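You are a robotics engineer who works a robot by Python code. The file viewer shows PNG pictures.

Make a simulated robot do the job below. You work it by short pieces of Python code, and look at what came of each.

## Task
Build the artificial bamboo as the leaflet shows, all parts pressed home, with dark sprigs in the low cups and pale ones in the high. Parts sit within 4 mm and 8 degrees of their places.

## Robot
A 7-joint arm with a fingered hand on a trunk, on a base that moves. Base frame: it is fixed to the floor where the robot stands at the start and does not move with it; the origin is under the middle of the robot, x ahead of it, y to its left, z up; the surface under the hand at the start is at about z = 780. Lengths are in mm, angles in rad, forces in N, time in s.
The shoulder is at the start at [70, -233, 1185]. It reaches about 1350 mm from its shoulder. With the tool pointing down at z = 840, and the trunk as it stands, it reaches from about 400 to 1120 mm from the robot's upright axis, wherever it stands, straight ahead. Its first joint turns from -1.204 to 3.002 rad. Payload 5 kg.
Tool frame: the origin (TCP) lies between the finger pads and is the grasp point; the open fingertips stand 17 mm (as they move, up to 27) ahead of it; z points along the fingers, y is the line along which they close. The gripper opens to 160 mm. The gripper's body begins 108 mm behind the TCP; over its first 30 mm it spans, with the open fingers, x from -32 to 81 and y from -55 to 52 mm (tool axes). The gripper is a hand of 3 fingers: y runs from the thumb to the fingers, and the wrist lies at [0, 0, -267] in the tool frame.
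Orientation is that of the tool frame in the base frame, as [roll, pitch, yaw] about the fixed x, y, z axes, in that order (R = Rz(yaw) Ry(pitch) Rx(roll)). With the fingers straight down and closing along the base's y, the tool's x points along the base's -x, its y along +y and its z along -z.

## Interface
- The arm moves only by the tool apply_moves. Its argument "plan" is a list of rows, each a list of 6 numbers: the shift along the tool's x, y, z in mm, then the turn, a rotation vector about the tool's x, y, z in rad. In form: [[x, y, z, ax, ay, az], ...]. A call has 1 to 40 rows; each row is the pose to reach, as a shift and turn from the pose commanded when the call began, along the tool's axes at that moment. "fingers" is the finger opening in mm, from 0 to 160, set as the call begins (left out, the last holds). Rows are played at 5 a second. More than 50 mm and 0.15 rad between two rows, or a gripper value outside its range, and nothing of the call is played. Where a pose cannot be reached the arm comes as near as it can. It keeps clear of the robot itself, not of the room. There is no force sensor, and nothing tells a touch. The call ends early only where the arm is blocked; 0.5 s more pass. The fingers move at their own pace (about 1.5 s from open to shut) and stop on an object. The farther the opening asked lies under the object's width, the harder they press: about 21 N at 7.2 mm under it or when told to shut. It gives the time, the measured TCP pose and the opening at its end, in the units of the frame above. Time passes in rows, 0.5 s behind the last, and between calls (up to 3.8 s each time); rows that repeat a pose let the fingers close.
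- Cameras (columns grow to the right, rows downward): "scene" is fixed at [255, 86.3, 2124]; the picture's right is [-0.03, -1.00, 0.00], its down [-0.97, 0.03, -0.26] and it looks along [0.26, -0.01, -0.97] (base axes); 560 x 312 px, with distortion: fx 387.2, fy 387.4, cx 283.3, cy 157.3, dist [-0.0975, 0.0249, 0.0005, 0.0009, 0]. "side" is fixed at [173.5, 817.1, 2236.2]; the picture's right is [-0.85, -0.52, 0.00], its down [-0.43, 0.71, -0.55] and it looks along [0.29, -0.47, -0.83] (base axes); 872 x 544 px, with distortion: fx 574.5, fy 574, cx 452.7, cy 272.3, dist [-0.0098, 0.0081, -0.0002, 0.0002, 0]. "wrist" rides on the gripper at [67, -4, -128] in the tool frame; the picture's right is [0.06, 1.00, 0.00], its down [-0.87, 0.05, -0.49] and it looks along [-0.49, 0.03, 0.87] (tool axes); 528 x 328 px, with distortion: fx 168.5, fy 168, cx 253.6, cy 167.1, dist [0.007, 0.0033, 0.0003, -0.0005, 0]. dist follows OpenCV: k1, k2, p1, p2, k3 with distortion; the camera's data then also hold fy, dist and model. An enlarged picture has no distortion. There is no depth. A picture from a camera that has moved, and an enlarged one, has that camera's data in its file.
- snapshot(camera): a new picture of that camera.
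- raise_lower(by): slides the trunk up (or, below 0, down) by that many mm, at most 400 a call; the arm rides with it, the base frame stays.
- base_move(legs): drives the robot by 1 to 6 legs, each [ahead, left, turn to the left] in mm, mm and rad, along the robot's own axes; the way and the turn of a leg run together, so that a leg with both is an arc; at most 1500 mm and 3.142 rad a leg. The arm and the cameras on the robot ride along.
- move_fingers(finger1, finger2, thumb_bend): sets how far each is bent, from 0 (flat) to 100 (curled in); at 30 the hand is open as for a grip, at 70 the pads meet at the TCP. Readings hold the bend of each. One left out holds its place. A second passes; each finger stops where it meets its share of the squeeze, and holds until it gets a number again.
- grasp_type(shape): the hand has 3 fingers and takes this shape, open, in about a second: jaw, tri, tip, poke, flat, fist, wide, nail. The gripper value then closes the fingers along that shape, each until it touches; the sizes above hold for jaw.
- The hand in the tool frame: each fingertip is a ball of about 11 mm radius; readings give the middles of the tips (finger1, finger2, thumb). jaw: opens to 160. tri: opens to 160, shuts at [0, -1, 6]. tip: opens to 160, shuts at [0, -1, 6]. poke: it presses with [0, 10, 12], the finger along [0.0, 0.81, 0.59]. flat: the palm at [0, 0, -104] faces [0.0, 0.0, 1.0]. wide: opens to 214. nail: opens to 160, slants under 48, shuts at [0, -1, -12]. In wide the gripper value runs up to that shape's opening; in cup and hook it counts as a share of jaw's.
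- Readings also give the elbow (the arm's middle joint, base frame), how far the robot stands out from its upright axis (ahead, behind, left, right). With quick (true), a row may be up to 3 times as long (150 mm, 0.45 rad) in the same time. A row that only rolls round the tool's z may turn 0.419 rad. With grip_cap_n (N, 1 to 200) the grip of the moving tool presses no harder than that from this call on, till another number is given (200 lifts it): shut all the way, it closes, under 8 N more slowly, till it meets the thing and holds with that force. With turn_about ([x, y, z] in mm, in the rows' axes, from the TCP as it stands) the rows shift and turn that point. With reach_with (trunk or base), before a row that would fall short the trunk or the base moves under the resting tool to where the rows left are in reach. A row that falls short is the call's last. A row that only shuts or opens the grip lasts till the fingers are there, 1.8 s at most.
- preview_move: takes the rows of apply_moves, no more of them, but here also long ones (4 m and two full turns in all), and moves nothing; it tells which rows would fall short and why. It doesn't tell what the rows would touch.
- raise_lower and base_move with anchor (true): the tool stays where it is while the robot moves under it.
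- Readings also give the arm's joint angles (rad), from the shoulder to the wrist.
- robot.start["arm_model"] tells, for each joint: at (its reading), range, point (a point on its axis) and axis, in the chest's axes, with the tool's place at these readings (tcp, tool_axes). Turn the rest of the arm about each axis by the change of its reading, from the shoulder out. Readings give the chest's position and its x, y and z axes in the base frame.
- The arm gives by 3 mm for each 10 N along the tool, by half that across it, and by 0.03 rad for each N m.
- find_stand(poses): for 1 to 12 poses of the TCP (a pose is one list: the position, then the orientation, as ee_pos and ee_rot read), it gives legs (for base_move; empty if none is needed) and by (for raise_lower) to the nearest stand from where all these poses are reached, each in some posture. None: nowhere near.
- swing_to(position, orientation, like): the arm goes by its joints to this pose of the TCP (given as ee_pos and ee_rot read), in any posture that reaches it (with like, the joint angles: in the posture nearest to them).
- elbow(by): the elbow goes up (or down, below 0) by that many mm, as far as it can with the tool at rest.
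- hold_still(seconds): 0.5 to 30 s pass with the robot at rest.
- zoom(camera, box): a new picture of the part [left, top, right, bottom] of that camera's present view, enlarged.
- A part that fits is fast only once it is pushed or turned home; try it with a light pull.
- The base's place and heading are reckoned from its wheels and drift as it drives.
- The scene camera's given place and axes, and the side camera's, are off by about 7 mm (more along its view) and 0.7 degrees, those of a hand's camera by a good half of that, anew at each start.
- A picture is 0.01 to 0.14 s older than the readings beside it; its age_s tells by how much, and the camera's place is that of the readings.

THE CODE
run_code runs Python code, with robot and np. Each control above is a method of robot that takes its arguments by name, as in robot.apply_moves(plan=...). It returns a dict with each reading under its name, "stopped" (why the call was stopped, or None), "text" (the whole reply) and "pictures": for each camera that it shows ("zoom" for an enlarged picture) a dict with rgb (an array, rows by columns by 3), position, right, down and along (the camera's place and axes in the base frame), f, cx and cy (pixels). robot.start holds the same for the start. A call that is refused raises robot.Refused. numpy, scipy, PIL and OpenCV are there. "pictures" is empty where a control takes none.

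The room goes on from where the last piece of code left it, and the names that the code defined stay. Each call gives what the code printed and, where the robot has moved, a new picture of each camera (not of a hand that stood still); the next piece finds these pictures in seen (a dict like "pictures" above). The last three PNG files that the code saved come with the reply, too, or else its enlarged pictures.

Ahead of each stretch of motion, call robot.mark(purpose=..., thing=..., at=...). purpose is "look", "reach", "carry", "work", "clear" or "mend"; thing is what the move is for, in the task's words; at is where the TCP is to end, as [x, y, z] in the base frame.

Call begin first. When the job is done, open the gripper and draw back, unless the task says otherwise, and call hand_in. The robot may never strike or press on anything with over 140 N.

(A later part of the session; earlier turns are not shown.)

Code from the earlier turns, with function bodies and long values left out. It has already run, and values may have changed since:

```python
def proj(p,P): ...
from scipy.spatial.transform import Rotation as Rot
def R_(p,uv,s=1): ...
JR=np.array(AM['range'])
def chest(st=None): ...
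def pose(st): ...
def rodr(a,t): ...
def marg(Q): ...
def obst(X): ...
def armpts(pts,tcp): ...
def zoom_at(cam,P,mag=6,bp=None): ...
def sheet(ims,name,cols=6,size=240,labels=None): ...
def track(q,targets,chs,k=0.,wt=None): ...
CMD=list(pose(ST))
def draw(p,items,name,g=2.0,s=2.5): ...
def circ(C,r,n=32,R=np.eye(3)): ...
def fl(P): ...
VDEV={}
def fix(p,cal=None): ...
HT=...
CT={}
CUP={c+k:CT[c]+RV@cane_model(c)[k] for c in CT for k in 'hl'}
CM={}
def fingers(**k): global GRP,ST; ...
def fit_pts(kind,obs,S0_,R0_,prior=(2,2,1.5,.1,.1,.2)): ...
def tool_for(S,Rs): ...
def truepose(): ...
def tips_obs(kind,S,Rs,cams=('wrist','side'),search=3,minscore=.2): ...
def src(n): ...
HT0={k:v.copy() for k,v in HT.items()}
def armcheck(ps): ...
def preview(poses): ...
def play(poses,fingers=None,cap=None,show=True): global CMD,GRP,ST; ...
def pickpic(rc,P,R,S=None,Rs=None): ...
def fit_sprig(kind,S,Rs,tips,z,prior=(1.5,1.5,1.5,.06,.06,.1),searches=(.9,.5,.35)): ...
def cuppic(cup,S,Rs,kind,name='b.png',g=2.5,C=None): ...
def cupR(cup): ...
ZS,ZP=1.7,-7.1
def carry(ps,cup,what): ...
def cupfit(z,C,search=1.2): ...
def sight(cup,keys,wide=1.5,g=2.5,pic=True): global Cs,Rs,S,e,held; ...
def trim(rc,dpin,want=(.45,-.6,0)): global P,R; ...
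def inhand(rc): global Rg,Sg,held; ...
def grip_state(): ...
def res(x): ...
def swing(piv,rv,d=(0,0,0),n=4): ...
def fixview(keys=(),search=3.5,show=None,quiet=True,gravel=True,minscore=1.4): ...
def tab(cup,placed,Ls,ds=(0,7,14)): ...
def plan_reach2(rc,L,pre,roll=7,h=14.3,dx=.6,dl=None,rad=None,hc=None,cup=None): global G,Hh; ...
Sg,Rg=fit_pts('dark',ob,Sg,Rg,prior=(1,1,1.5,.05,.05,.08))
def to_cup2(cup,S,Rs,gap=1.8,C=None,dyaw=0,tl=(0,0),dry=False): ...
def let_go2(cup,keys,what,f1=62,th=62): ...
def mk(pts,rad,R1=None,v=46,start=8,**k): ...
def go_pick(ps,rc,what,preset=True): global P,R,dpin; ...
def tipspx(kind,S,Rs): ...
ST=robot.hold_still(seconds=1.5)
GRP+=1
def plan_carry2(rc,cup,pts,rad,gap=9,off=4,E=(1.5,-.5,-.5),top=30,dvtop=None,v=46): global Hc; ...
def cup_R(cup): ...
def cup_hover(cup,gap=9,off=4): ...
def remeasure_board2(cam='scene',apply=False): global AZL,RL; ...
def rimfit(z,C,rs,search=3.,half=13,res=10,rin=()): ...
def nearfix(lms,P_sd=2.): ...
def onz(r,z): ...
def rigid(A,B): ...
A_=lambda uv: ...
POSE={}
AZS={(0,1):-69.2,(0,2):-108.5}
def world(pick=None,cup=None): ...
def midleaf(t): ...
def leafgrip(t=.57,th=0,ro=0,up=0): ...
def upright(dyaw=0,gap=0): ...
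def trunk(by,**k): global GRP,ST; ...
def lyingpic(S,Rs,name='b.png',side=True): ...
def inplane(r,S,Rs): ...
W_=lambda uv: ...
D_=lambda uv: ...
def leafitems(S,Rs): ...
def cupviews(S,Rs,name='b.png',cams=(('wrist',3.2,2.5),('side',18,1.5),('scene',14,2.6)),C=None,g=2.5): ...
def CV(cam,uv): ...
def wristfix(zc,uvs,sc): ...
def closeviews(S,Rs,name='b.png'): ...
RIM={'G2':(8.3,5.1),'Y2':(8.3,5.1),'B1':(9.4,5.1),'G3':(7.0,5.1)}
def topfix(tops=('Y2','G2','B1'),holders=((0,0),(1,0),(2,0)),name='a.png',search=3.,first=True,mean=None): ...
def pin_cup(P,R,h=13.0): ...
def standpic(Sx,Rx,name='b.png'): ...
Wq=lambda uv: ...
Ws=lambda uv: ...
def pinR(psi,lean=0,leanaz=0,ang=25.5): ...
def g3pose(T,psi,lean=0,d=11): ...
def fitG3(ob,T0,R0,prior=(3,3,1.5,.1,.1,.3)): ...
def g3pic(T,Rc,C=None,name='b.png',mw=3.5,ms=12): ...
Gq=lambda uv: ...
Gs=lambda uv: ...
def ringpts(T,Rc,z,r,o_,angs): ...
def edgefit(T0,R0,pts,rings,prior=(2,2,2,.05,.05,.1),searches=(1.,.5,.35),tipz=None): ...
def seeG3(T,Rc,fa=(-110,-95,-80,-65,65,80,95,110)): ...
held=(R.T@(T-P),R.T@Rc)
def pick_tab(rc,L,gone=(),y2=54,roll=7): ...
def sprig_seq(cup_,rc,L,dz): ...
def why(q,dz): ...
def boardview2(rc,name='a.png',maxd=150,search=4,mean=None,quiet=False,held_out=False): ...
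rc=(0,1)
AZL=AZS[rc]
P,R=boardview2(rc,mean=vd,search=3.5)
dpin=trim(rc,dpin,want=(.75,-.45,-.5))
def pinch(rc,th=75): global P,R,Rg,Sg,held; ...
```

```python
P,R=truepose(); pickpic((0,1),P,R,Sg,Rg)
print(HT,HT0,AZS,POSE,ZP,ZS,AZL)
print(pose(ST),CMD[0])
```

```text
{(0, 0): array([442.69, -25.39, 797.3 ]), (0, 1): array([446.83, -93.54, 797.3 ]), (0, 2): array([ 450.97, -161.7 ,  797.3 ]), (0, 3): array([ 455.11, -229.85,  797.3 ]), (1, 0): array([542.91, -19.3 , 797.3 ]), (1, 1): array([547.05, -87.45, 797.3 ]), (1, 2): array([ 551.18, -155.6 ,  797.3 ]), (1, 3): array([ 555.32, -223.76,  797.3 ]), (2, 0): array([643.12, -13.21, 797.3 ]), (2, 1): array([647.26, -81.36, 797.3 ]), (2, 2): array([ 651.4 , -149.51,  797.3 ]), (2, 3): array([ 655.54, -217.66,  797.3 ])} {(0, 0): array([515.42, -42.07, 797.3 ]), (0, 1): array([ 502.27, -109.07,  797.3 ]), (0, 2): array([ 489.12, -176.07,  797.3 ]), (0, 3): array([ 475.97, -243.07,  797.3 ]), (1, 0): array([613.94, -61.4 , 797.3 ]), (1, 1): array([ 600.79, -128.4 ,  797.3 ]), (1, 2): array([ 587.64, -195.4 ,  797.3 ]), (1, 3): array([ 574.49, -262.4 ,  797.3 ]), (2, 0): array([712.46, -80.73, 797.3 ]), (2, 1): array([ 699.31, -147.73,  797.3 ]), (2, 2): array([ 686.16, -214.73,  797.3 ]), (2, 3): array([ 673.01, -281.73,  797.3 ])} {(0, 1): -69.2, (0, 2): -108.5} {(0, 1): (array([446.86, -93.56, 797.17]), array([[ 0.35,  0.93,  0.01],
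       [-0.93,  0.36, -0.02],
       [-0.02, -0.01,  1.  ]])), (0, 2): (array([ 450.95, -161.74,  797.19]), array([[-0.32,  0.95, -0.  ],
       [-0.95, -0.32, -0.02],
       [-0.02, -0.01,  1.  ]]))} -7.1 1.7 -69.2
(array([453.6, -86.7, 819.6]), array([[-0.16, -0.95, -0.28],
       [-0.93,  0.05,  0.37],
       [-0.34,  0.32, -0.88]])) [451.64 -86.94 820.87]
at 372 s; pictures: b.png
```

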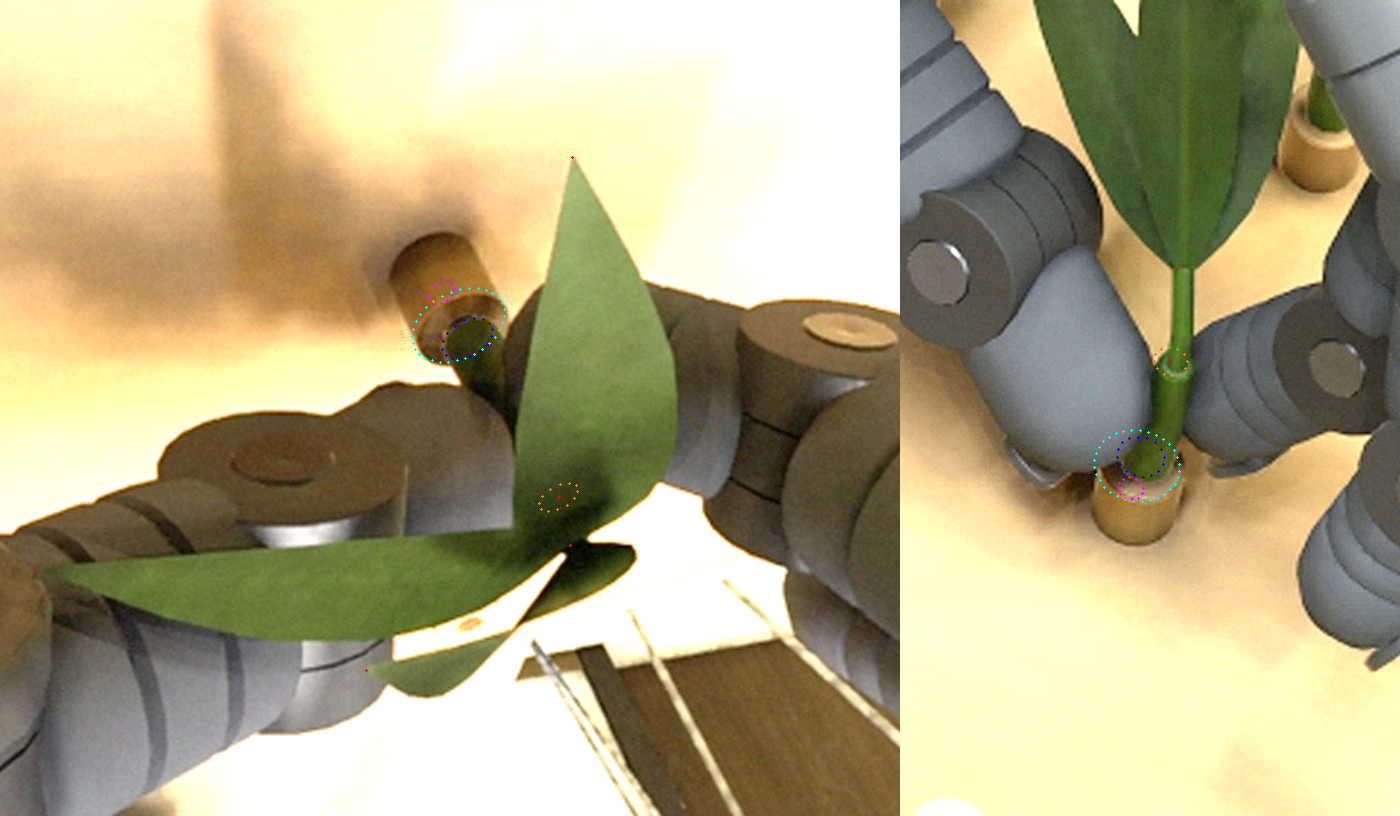

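```python
rc=(0,1); cup='G3l'; DY=[0]; TL=[0,0]
robot.mark(purpose='carry',thing='dark sprig',at=fl(tool_for(CUP[cup],cupR(cup))[0]))
piv=Sg+Rg@[0,0,-3.5]; rv=np.cross(Rg[:,2],[0,0,1.])*.9
ps=swing(piv,rv,d=(0,0,1),n=2); p1,r1=ps[-1]
ps+=[(p1+[0,0,z],r1) for z in (3,8,15,25,36)]
print(armcheck(ps)); assert preview(ps).startswith('every row')
play(ps); print(ST['bend'],ST['fingertips'])
P,R=truepose(); Sg2,Rg2=P+R@held[0],R@held[1]; pickpic(rc,P,R,Sg2,Rg2)
```

```text
('arm clearance', 1, 1, 'q end', array([-0.21,  1.81, -1.07,  1.25, -0.67,  1.  , -1.38]), 'marg', 0.75)
t 374.1 rows 7 tcp [453.3 -88.3 856.7] err [ 0.53 -1.13 -0.77] rot err(mrad) [-0. -5.  1.] gap 8.6 q [-0.18  1.83 -1.11  1.28 -0.65  0.99 -1.36] elb [ 350.   56. 1499.]
[68.0, 48.0, 74.0] [[15.4, 17.5, 3.1], [-14.9, 55.0, 5.0], [-0.1, -1.4, 1.0]]
at 374 s; pictures: scene, wrist, side, b.png
```

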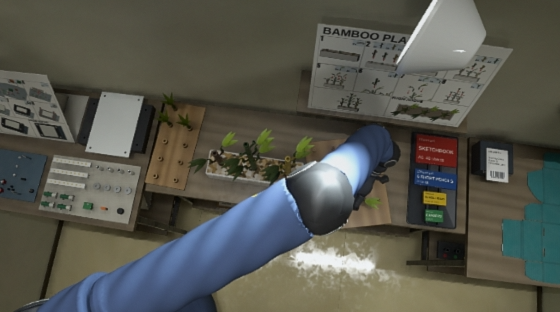

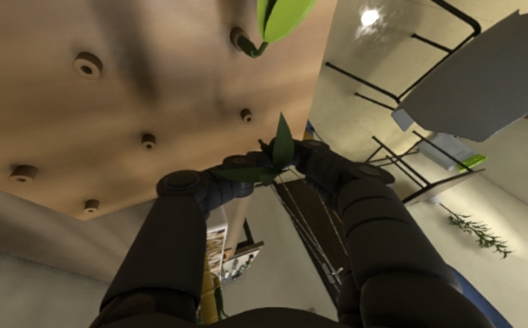

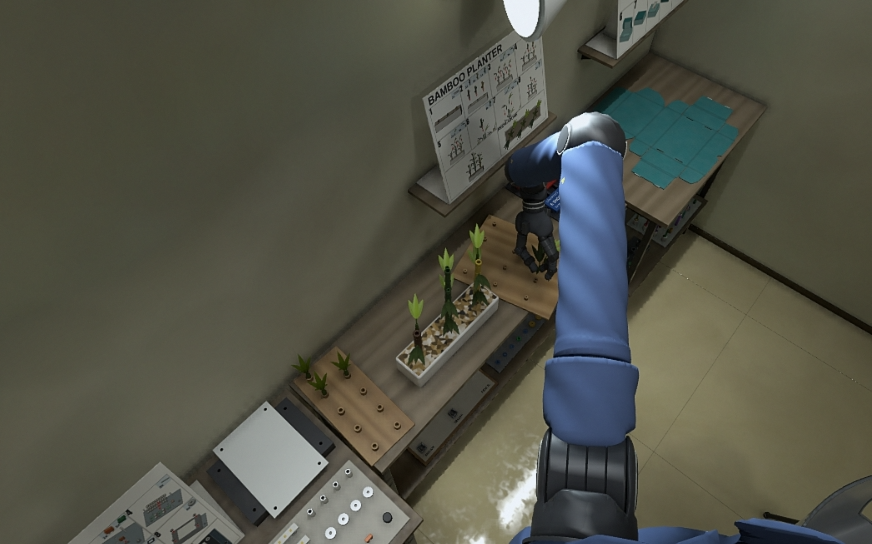

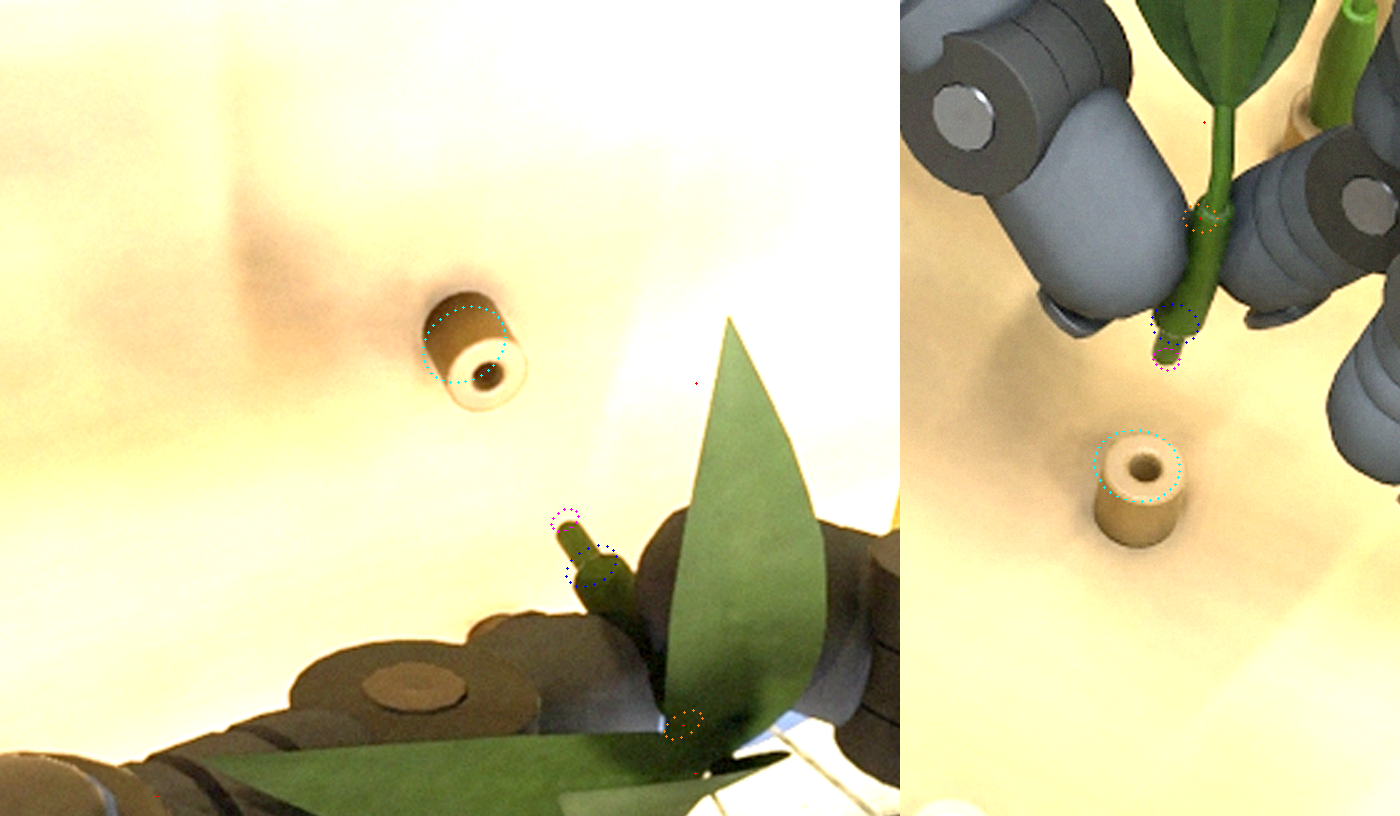

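```python
kind='dark'
P,R=boardview2(rc,mean=VDEV.get(GRP-1,np.zeros(6))*.6,held_out=True,search=4,name=None,quiet=True)
S,Rs=P+R@held[0],R@held[1]
q=pickpic.q['wrist']
for i in range(3): print(i,proj(fix(q),S+Rs@CM[kind][f'tip{i}'])[0]*2.5-[160,0])
```

```text
view dev [-2.23 -2.29 -1.48] [ 6.2 -4.6  2.3] cost 2.3 n 4 true-cmd [ 3.37 -2.43 -2.5 ] [-10.  -7.  -1.]
0 [695.55 382.74]
1 [489.59 897.04]
2 [156.4  795.51]
at 374 s; pictures: 4945_zoom.png, 4946_zoom.png, 4947_zoom.png
```

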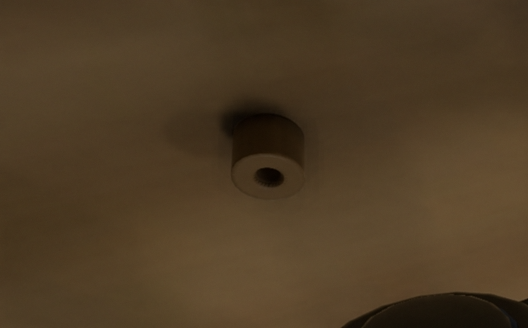

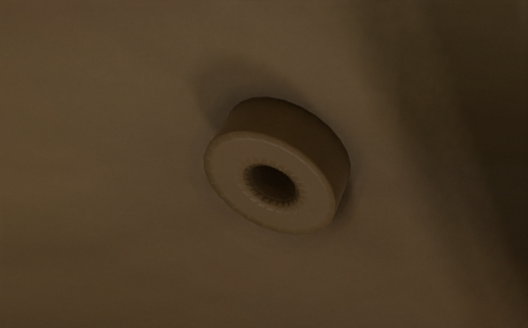

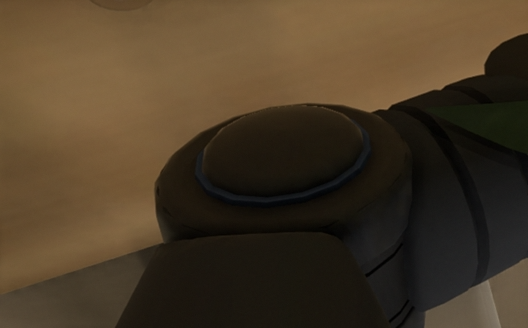

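```python
tp=[('tip0',R_(q,(729+160,317),2.5),.15),('tip2',R_(q,(205+160,757),2.5),.3)]
S,Rs=fit_pts(kind,tp,S,Rs,prior=(.8,.8,.8,.06,.06,.1))
tp,ims,lb=tips_obs(kind,S,Rs,('wrist',),2.,.15); print(lb)
S,Rs=fit_pts(kind,tp,S,Rs,prior=(.8,.8,.8,.04,.04,.06))
z=zoom_at('wrist',S+[0,0,-4],7); S,Rs=fit_sprig(kind,S,Rs,tp,z)
h0=held; held=(R.T@(S-P),R.T@Rs); print(held[0]-h0[0],np.degrees(Rot.from_matrix(held[1]@h0[1].T).as_rotvec())); grip_state()
sheet(ims,'a.png',3,250,lb); pickpic(rc,P,R,S,Rs)
```

```text
resid [('tip0', 0.05), ('tip2', 0.3)] seat [446.8  -91.96 835.24] tilt [-3.54 -3.03] yaw -58.2 peg sd [1.4  1.25 1.01]
['wr0 0.666', 'wr1 0.101', 'wr2 0.516']
resid [('tip0', 0.05), ('tip2', 0.06)] seat [447.09 -92.36 835.51] tilt [-3.44 -2.97] yaw -58.3 peg sd [0.96 0.92 0.77]
tips [0.07, 0.08] edges [ 0.02 -0.   -0.01  0.    0.02  0.03  0.05  0.06  0.17  0.15  0.14  0.18  0.2   0.23  0.11 -0.1  -0.13 -0.02 -0.1  -0.14] tilt [-2.93 -3.36] yaw -58.0 peg sd [0.16 0.36 0.35]
[-0.94  0.68 -0.26] [ 1.62 -3.35 -1.36]
pinch line ahead of stem 2.2 height 17.1 tips in sprig axes [  1.95 -12.51  17.88] [ 2.43 11.96 16.28]
at 374 s; pictures: a.png, b.png
```

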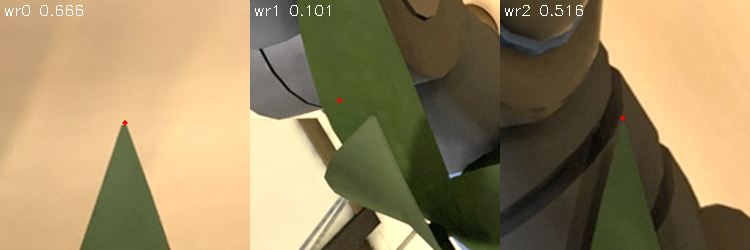

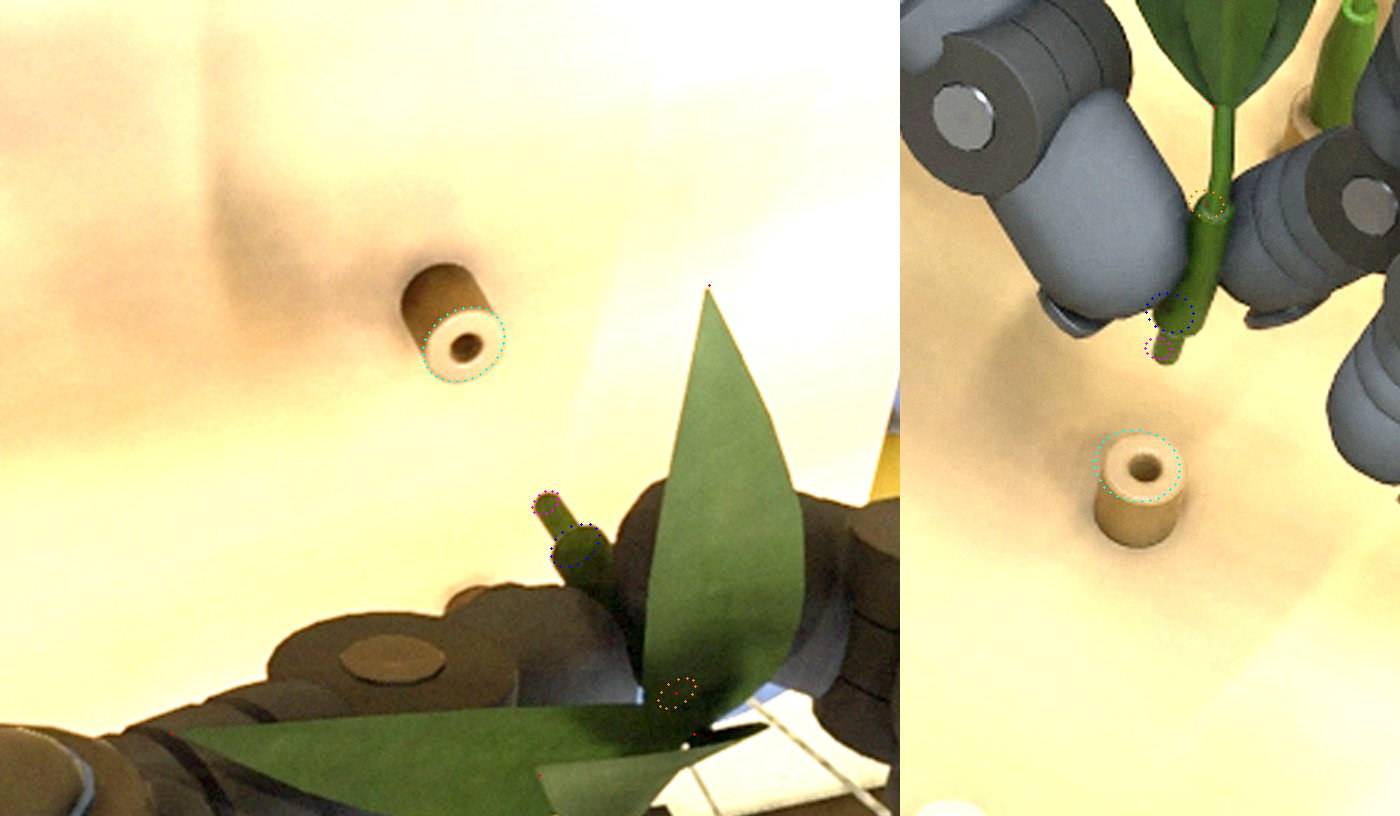

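```python
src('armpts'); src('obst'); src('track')
ch=chest(ST)
for dz in (0,20,40,60,100,140):
    t=track(ST['joint angles'],[tuple(CMD)]*2,ch)[-1]; Xa,r=armpts(t[1][None],t[3][None]); d=(obst(Xa+[0,0,dz])-r)[0]; i=int(d.argmin()); print(dz,round(d.min()),i,Xa[0,i].round(),r[i])
```

```text
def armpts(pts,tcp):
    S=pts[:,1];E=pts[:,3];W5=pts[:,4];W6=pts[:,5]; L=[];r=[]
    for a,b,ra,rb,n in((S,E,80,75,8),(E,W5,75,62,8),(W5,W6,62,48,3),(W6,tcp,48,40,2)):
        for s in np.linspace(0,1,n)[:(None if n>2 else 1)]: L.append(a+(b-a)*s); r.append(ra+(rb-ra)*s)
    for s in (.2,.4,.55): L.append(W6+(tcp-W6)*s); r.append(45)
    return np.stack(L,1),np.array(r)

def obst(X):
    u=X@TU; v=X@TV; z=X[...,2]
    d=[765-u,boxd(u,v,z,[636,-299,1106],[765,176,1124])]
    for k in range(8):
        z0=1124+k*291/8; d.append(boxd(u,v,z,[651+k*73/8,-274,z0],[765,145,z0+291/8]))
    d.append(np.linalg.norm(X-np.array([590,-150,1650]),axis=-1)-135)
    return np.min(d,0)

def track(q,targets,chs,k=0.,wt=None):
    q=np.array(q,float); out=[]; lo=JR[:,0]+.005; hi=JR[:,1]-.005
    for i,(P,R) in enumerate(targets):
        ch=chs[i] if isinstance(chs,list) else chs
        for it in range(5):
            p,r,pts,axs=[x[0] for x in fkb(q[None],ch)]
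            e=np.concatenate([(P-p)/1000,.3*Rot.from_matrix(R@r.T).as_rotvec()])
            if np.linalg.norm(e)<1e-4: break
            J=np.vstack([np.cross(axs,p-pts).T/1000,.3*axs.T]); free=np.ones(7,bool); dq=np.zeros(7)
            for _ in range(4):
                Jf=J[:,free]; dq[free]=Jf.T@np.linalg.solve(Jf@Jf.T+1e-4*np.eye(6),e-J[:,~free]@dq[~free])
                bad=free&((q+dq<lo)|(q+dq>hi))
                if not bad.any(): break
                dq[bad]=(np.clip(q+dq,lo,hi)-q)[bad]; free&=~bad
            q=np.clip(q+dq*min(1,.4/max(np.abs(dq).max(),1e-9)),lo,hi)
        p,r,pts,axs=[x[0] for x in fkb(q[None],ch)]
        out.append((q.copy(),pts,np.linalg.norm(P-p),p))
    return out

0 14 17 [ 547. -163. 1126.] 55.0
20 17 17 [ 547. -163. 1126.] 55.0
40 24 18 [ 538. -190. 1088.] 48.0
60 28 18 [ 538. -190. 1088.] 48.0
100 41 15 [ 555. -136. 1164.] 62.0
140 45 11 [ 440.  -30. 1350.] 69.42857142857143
at 374 s; pictures: none, as the robot has not moved
```

```python
trunk(140); print(ST['bend'],ST['fingertips'])
print(pose(ST)[0]-CMD[0], CMD[0])
Rg=CMD[1]@held[1]
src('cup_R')
```

```text
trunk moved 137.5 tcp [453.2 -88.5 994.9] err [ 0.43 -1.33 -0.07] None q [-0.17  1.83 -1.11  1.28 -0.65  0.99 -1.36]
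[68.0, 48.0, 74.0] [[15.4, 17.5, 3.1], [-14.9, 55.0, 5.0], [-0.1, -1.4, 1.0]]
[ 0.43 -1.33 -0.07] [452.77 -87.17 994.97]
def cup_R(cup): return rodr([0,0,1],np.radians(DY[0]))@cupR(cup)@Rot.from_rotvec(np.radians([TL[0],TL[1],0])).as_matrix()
at 376 s; pictures: scene, wrist, side
```

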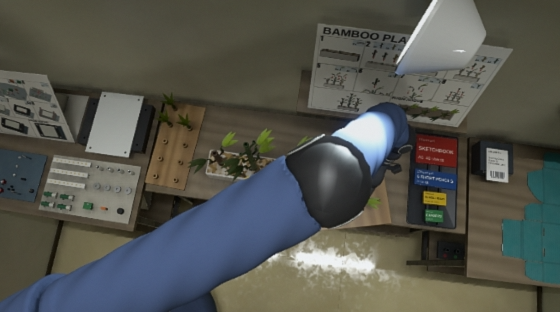

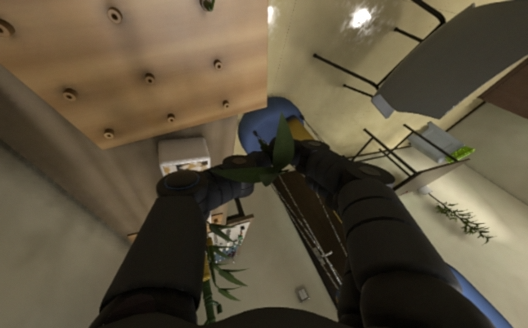

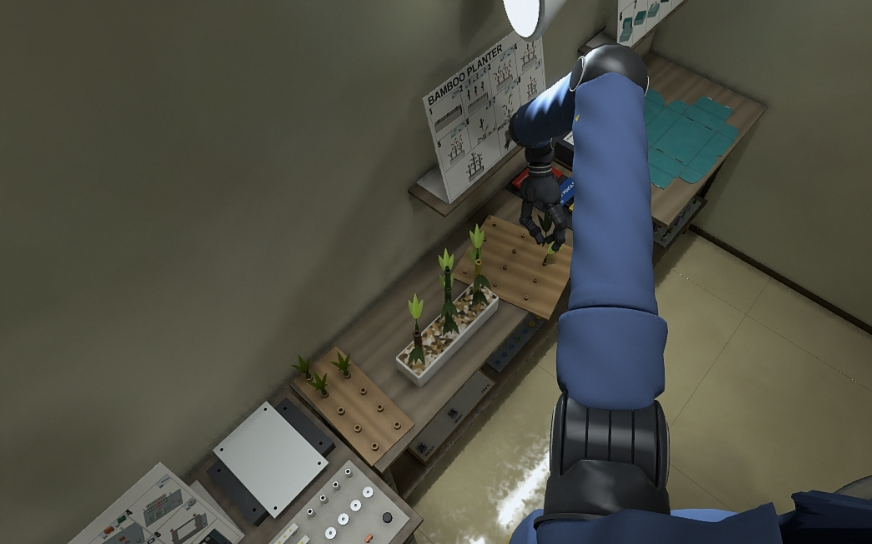

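```python
Hc=cup_hover(cup,9,4)
a=np.degrees(np.arctan2(CMD[1][1,0],CMD[1][0,0])); b=np.degrees(np.arctan2(Hc[1][1,0],Hc[1][0,0])); print(a,b,(b-a+180)%360-180,Hc[0],JR)
def rturn(Ra,Rb,f,sgn):
    a=np.arctan2(Ra[1,0],Ra[0,0]); b=np.arctan2(Rb[1,0],Rb[0,0]); d=(b-a)%(2*np.pi)
    if sgn<0: d-=2*np.pi
    Rb0=rodr([0,0,1],-d)@Rb; return rodr([0,0,1],d*f)@Rot.from_rotvec(f*Rot.from_matrix(Rb0@Ra.T).as_rotvec()).as_matrix()@Ra
for sgn in (1,-1):
    print('sgn',sgn)
    ps=plan_carry2(rc,cup,[((455,-10,1090),rturn(CMD[1],Hc[1],.3,sgn)),((480,110,1150),rturn(CMD[1],Hc[1],.7,sgn))],[40,40],E=(1,-1,0),top=35)
```

```text
-101.17513668330545 80.35192559567301 -178.47293772102154 [ 543.51  216.67 1112.94] [[-1.15  2.97]
 [-0.4   2.57]
 [-2.57  2.57]
 [ 0.03  2.51]
 [-1.47  1.47]
 [-2.01  2.01]
 [-3.    3.  ]]
sgn 1
29 rows [('G3', (9.0, 'f2t', 28)), ('G2l', (38.9, 'sprig', 28)), ('G2', (41.2, 'sprig', 28)), ('Y2h', (52.4, 'th', 7)), ('shelf', (63.9, 'palm', 3)), ('Y2l', (65.8, 'sprig', 21))]
('arm clearance', 24, 3, 'q end', array([-0.39,  1.83, -0.27,  2.51, -1.46, -0.87, -3.  ]), 'marg', 0.0)
would fall short: row 22, 23, 24, 25, 26, 27, 28, 29 (row 22: joint 2, 7 at its end (1 is at the shoulder); short by 8.0 mm and 0.07 rad; another posture of the arm reaches the last pose; with reach_with the robot looks for a place from which the rows are in reach)
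at the seat [('G3', 8.3, 'f2t'), ('G2l', 36.9, 'tht'), ('G2', 38.4, 'tht')] lean 29.0 arm (120, 7)
sgn -1
28 rows [('G3', (9.0, 'f2t', 27)), ('G2l', (38.9, 'sprig', 27)), ('G2', (41.2, 'sprig', 27)), ('Y2l', (63.4, 'sprig', 19)), ('shelf', (66.8, 'palm', 0)), ('G2h', (83.3, 'sprig', 21))]
('arm clearance', 36, 1, 'q end', array([ 0.89,  1.91, -1.38,  2.42, -1.09, -0.7 ,  2.53]), 'marg', 0.06)
every row is in reach
at the seat [('G3', 8.3, 'f2t'), ('G2l', 36.9, 'tht'), ('G2', 38.4, 'tht')] lean 29.0 arm (212, 22)
at 376 s; pictures: scene, wrist, side
```

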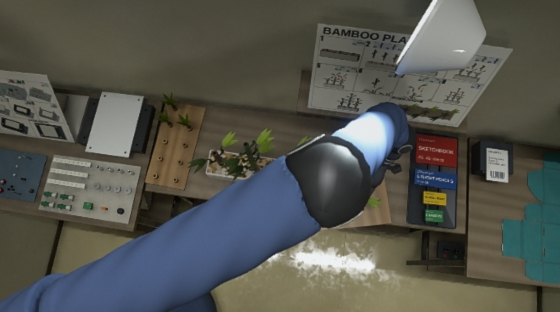

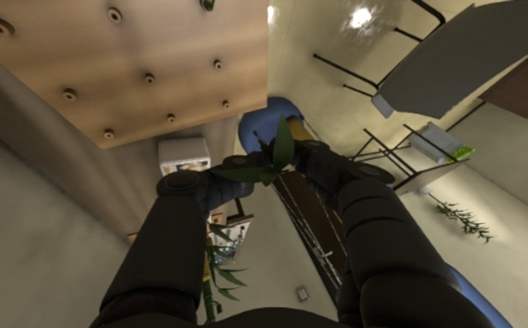

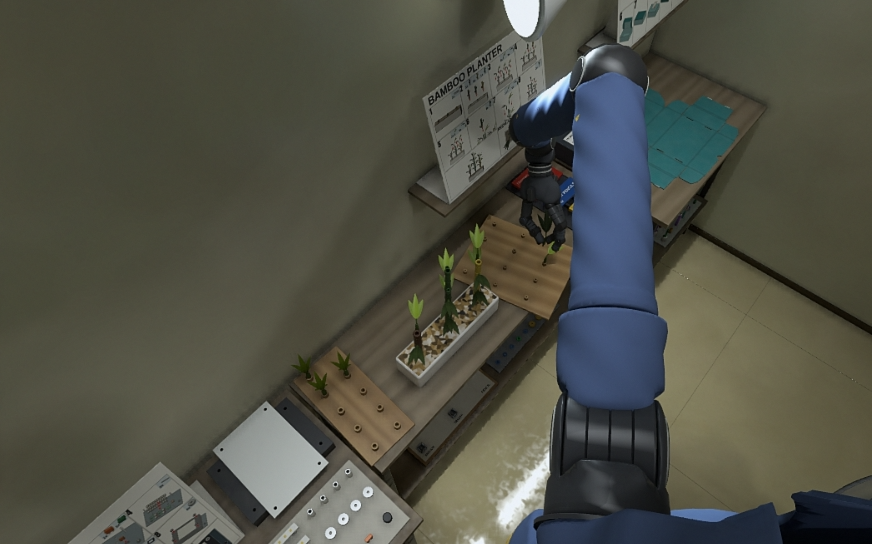

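```python
ps=plan_carry2(rc,cup,[((460,-5,1080),rturn(CMD[1],Hc[1],.3,-1)),((492,125,1135),rturn(CMD[1],Hc[1],.72,-1))],[40,40],E=(1,-1,0),top=24,dvtop=10*cupR(cup)[:,0])
o=track(ST['joint angles'],ps,chest(ST)); print([round(float(marg(x[0])),2) for x in o])
print(np.array([p for p,r in ps]).round()[-12:])
```

```text
28 rows [('G3', (9.0, 'f2t', 27)), ('G2l', (38.9, 'sprig', 27)), ('G2', (41.2, 'sprig', 27)), ('Y2l', (49.4, 'sprig', 19)), ('shelf', (66.8, 'palm', 0)), ('G2h', (76.5, 'f2t', 20))]
('arm clearance', 36, 1, 'q end', array([ 0.91,  1.91, -1.39,  2.42, -1.1 , -0.7 ,  2.53]), 'marg', 0.06)
every row is in reach
at the seat [('G3', 8.3, 'f2t'), ('G2l', 36.9, 'tht'), ('G2', 38.4, 'tht')] lean 29.0 arm (212, 22)
[0.74, 0.72, 0.7, 0.68, 0.65, 0.61, 0.57, 0.53, 0.48, 0.44, 0.4, 0.36, 0.32, 0.29, 0.27, 0.25, 0.24, 0.24, 0.22, 0.17, 0.13, 0.1, 0.07, 0.06, 0.06, 0.06, 0.08, 0.09]
[[ 488.  108. 1127.]
 [ 492.  121. 1130.]
 [ 498.  136. 1133.]
 [ 504.  152. 1135.]
 [ 511.  168. 1136.]
 [ 518.  184. 1136.]
 [ 525.  199. 1136.]
 [ 530.  211. 1137.]
 [ 534.  219. 1136.]
 [ 538.  223. 1131.]
 [ 541.  220. 1119.]
 [ 543.  218. 1113.]]
at 376 s; pictures: scene, wrist, side
```

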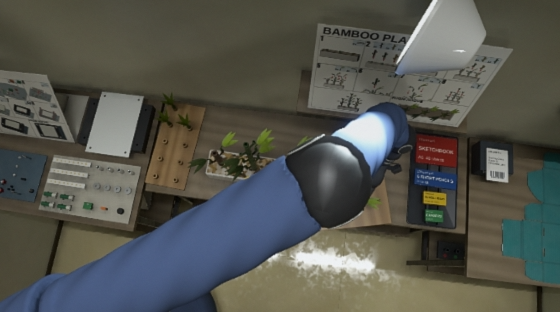

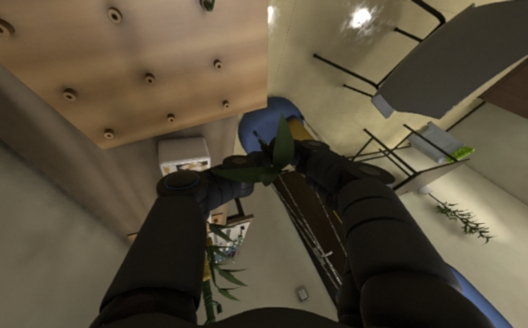

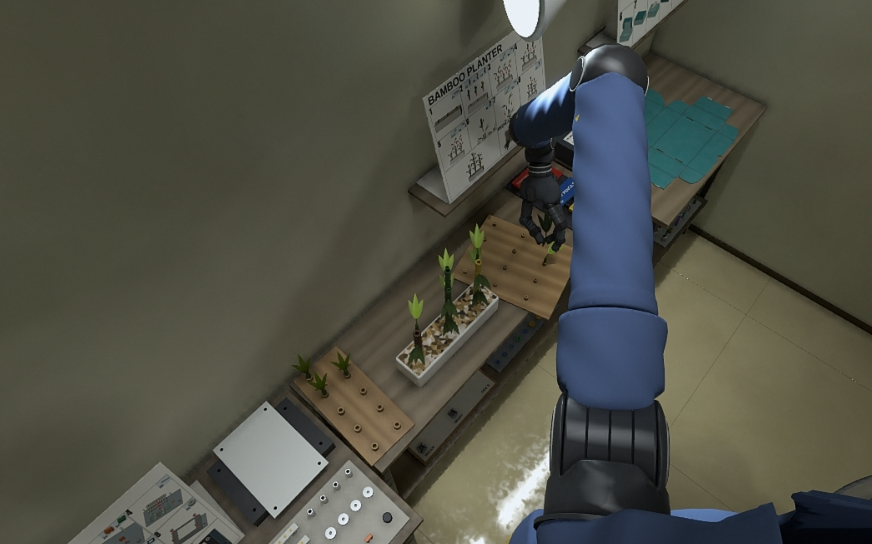

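```python
carry(ps,cup,'dark sprig')
sight(cup,['Y2t','B1t'],wide=6)
```

```text
t 382.5 rows 28 tcp [ 540.6  218.3 1114. ] err [-1.91  0.63  1.06] rot err(mrad) [-1. -2.  0.] gap 7.3 q [ 0.71  1.93 -1.26  2.43 -1.03 -0.7   2.55] elb [ 222.   16. 1667.]
[68.0, 48.0, 75.0] [[15.4, 16.8, 4.1], [-14.9, 55.0, 5.0], [-0.6, 0.4, -0.7]]
view dev [1.03 0.55 0.17] [0.7 1.7 1.6] cost 3.1 gravel 5 all 5 true [ 542.98  217.06 1114.44] true-cmd [ 0.47 -0.61  1.5 ] [ 2. -2.  1.]
cup seen [-0.15 -0.15  0.  ] (0.68, 0.59, 3) -> [-0.15 -0.15  0.  ] rw.m 0.22
resid [('tip0', 0.02), ('tip2', 0.02)] seat [ 554.38  221.36 1096.71] tilt [-4.33 -0.33] yaw 117.7 peg sd [0.7  0.64 0.56]
tips [0.01, 0.01] edges [-0.04  0.05  0.03  0.06  0.12  0.06  0.11  0.15 -0.01 -0.09 -0.1  -0.26 -0.07 -0.09  0.25  0.06  0.    0.04 -0.05  0.03] tilt [-4.09 -0.46] yaw 117.5 peg sd [0.16 0.26 0.28]
held [10.67  2.6  18.61] changed [0.11 0.44 0.64] 7.6 deg; tip-cup [-1.42  3.86 10.14]
   side tip0 [ 1.09 -0.97  0.84]
at 382 s; pictures: scene, wrist, side, a.png, b.png
```

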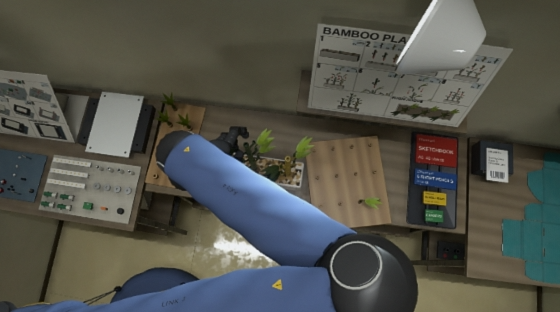

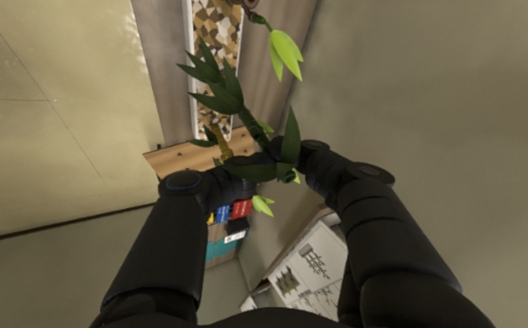

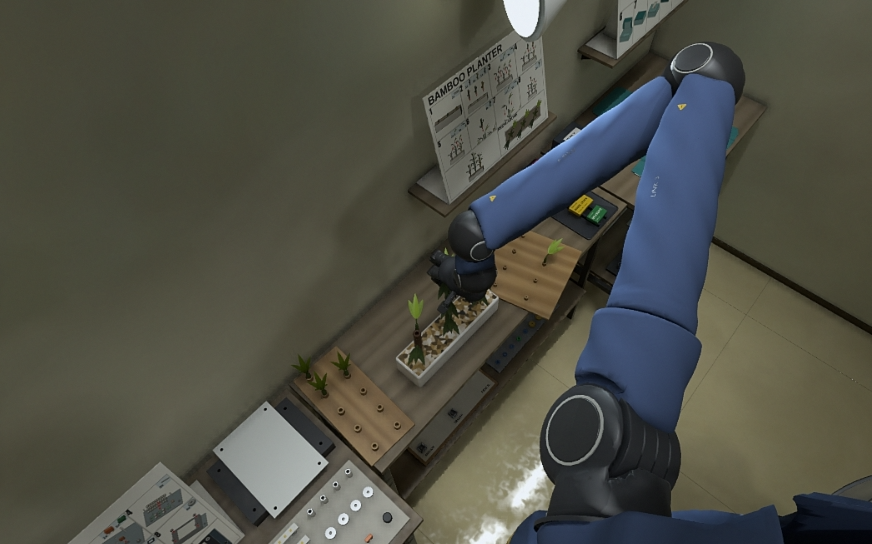

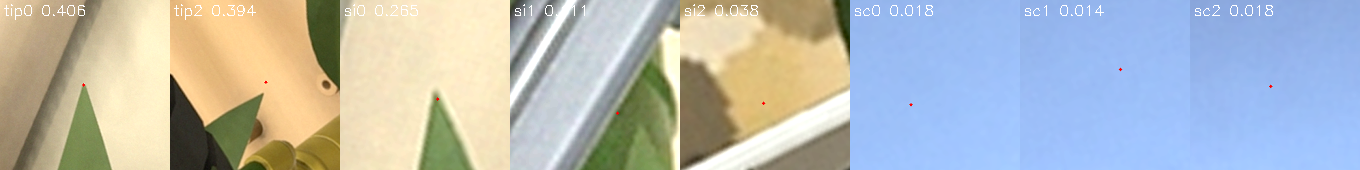

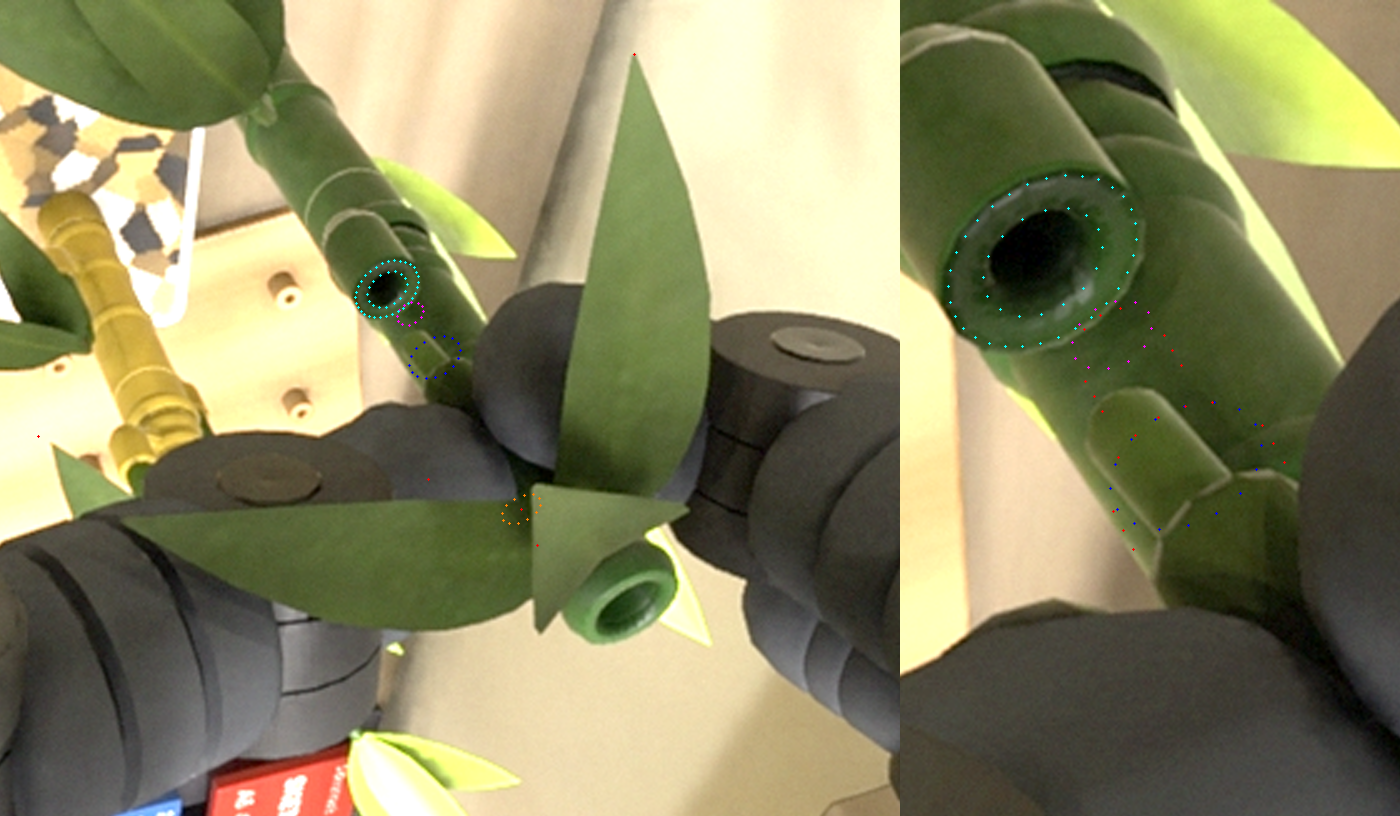

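```python
h0=sight.h0; P,R=truepose(); q=cuppic.q; z=cuppic.z
tp=[('tip0',R_(q,(634+200,54),2.5),.15),('tip2',R_(q,(120+200,519),2.5),.25),('tip1',R_(q,(533+200,485),2.5),.4)]
pg=[((0,0,ZP+.3),R_(z,(1126-900+410,424),2.5),.3)]
S,Rs=fit_pts('dark',tp+pg,P+R@h0[0],R@h0[1],prior=(3,3,3,.15,.15,.15))
z=zoom_at('wrist',S+[0,0,-4],7); S,Rs=fit_sprig('dark',S,Rs,tp,z); held=(R.T@(S-P),R.T@Rs)
print(held[0]-h0[0],np.degrees(Rot.from_matrix(held[1]@h0[1].T).as_rotvec())); grip_state()
Cs=cupfit(z,CUP[cup]); print('cup seen',Cs-CUP[cup],cupfit.last); e=S+Rs@[0,0,ZP]-Cs; print('held',held[0],'tip-cup',e); cuppic(cup,S,Rs,'dark',C=Cs)
```

```text
resid [('tip0', 0.02), ('tip2', 0.05), ('tip1', 0.21), ('pt', 0.01)] seat [ 555.15  218.   1097.49] tilt [3.24 3.67] yaw 123.0 peg sd [0.34 0.4  0.43]
tips [0.02, 0.01, 0.22] edges [-0.02 -0.02  0.01 -0.02  0.01 -0.02  0.13  0.13 -0.17 -0.05  0.01 -0.03  0.1   0.27  0.32 -0.07  0.02 -0.11 -0.34 -0.1 ] tilt [3.17 3.76] yaw 123.1 peg sd [0.19 0.33 0.34]
[-3.2   2.26  0.96] [ 2.76 -4.15 -1.58]
pinch line ahead of stem 5.4 height 16.9 tips in sprig axes [  5.58 -10.96  16.94] [ 5.16 12.44 16.83]
cup seen [-0.15 -0.15  0.  ] (0.66, 0.56, 3)
held [ 7.35  4.42 18.93] tip-cup [-1.06  0.02 11.49]
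at 382 s; pictures: b.png
```

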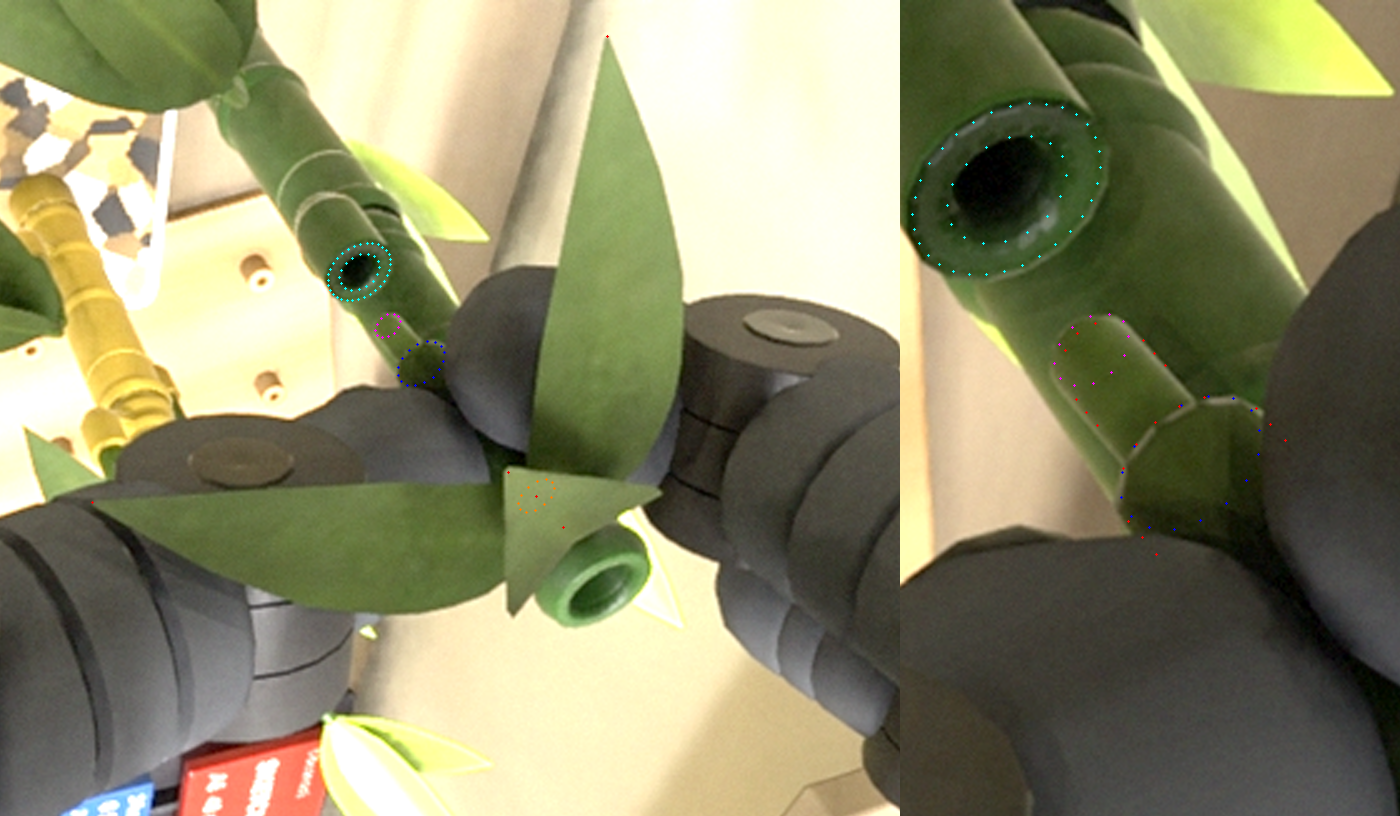

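```python
print(RIM,CM['dark'].keys()); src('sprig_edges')
p=zoom_at('wrist',CT['G3'],6); Q,v=rimfit(p,CT['G3'],RIM['G3'][0]+np.arange(-.45,.46,.15),2.5,half=14,res=8,rin=RIM['G3'][1]+np.arange(-.3,.31,.15)) if 'G3' in RIM else (None,None)
if Q is not None: print(Q-CT['G3'],rimfit.last); sheet([v],'a.png',1,400,['G3'])
draw(p,[(circ(CT['G3'],r_),(255,0,0)) for r_ in (3.5,7)],'c.png',2.5,2)
to_cup2(cup,S,Rs,gap=1.8,C=Cs,dry=True)
```

```text
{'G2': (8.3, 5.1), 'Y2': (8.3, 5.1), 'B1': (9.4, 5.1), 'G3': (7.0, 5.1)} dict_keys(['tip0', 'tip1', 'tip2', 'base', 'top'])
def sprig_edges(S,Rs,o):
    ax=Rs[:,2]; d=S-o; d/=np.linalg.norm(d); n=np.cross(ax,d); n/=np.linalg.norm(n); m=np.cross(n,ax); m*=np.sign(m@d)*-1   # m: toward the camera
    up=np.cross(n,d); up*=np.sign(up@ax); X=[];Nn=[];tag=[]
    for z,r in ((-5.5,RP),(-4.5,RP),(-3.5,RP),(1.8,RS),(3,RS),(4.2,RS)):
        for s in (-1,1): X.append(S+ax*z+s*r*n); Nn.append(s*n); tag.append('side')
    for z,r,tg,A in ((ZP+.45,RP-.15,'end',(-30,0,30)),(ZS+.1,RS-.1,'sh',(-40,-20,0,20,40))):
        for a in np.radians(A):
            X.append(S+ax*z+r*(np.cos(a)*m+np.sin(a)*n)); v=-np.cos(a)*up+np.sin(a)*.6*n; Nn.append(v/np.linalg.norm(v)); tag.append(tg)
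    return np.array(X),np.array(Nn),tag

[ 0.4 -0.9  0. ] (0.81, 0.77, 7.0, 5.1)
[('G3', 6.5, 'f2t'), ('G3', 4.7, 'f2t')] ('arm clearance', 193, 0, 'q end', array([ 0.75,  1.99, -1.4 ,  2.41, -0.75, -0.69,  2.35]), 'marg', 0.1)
at 382 s; pictures: scene, wrist, side, a.png, c.png
```

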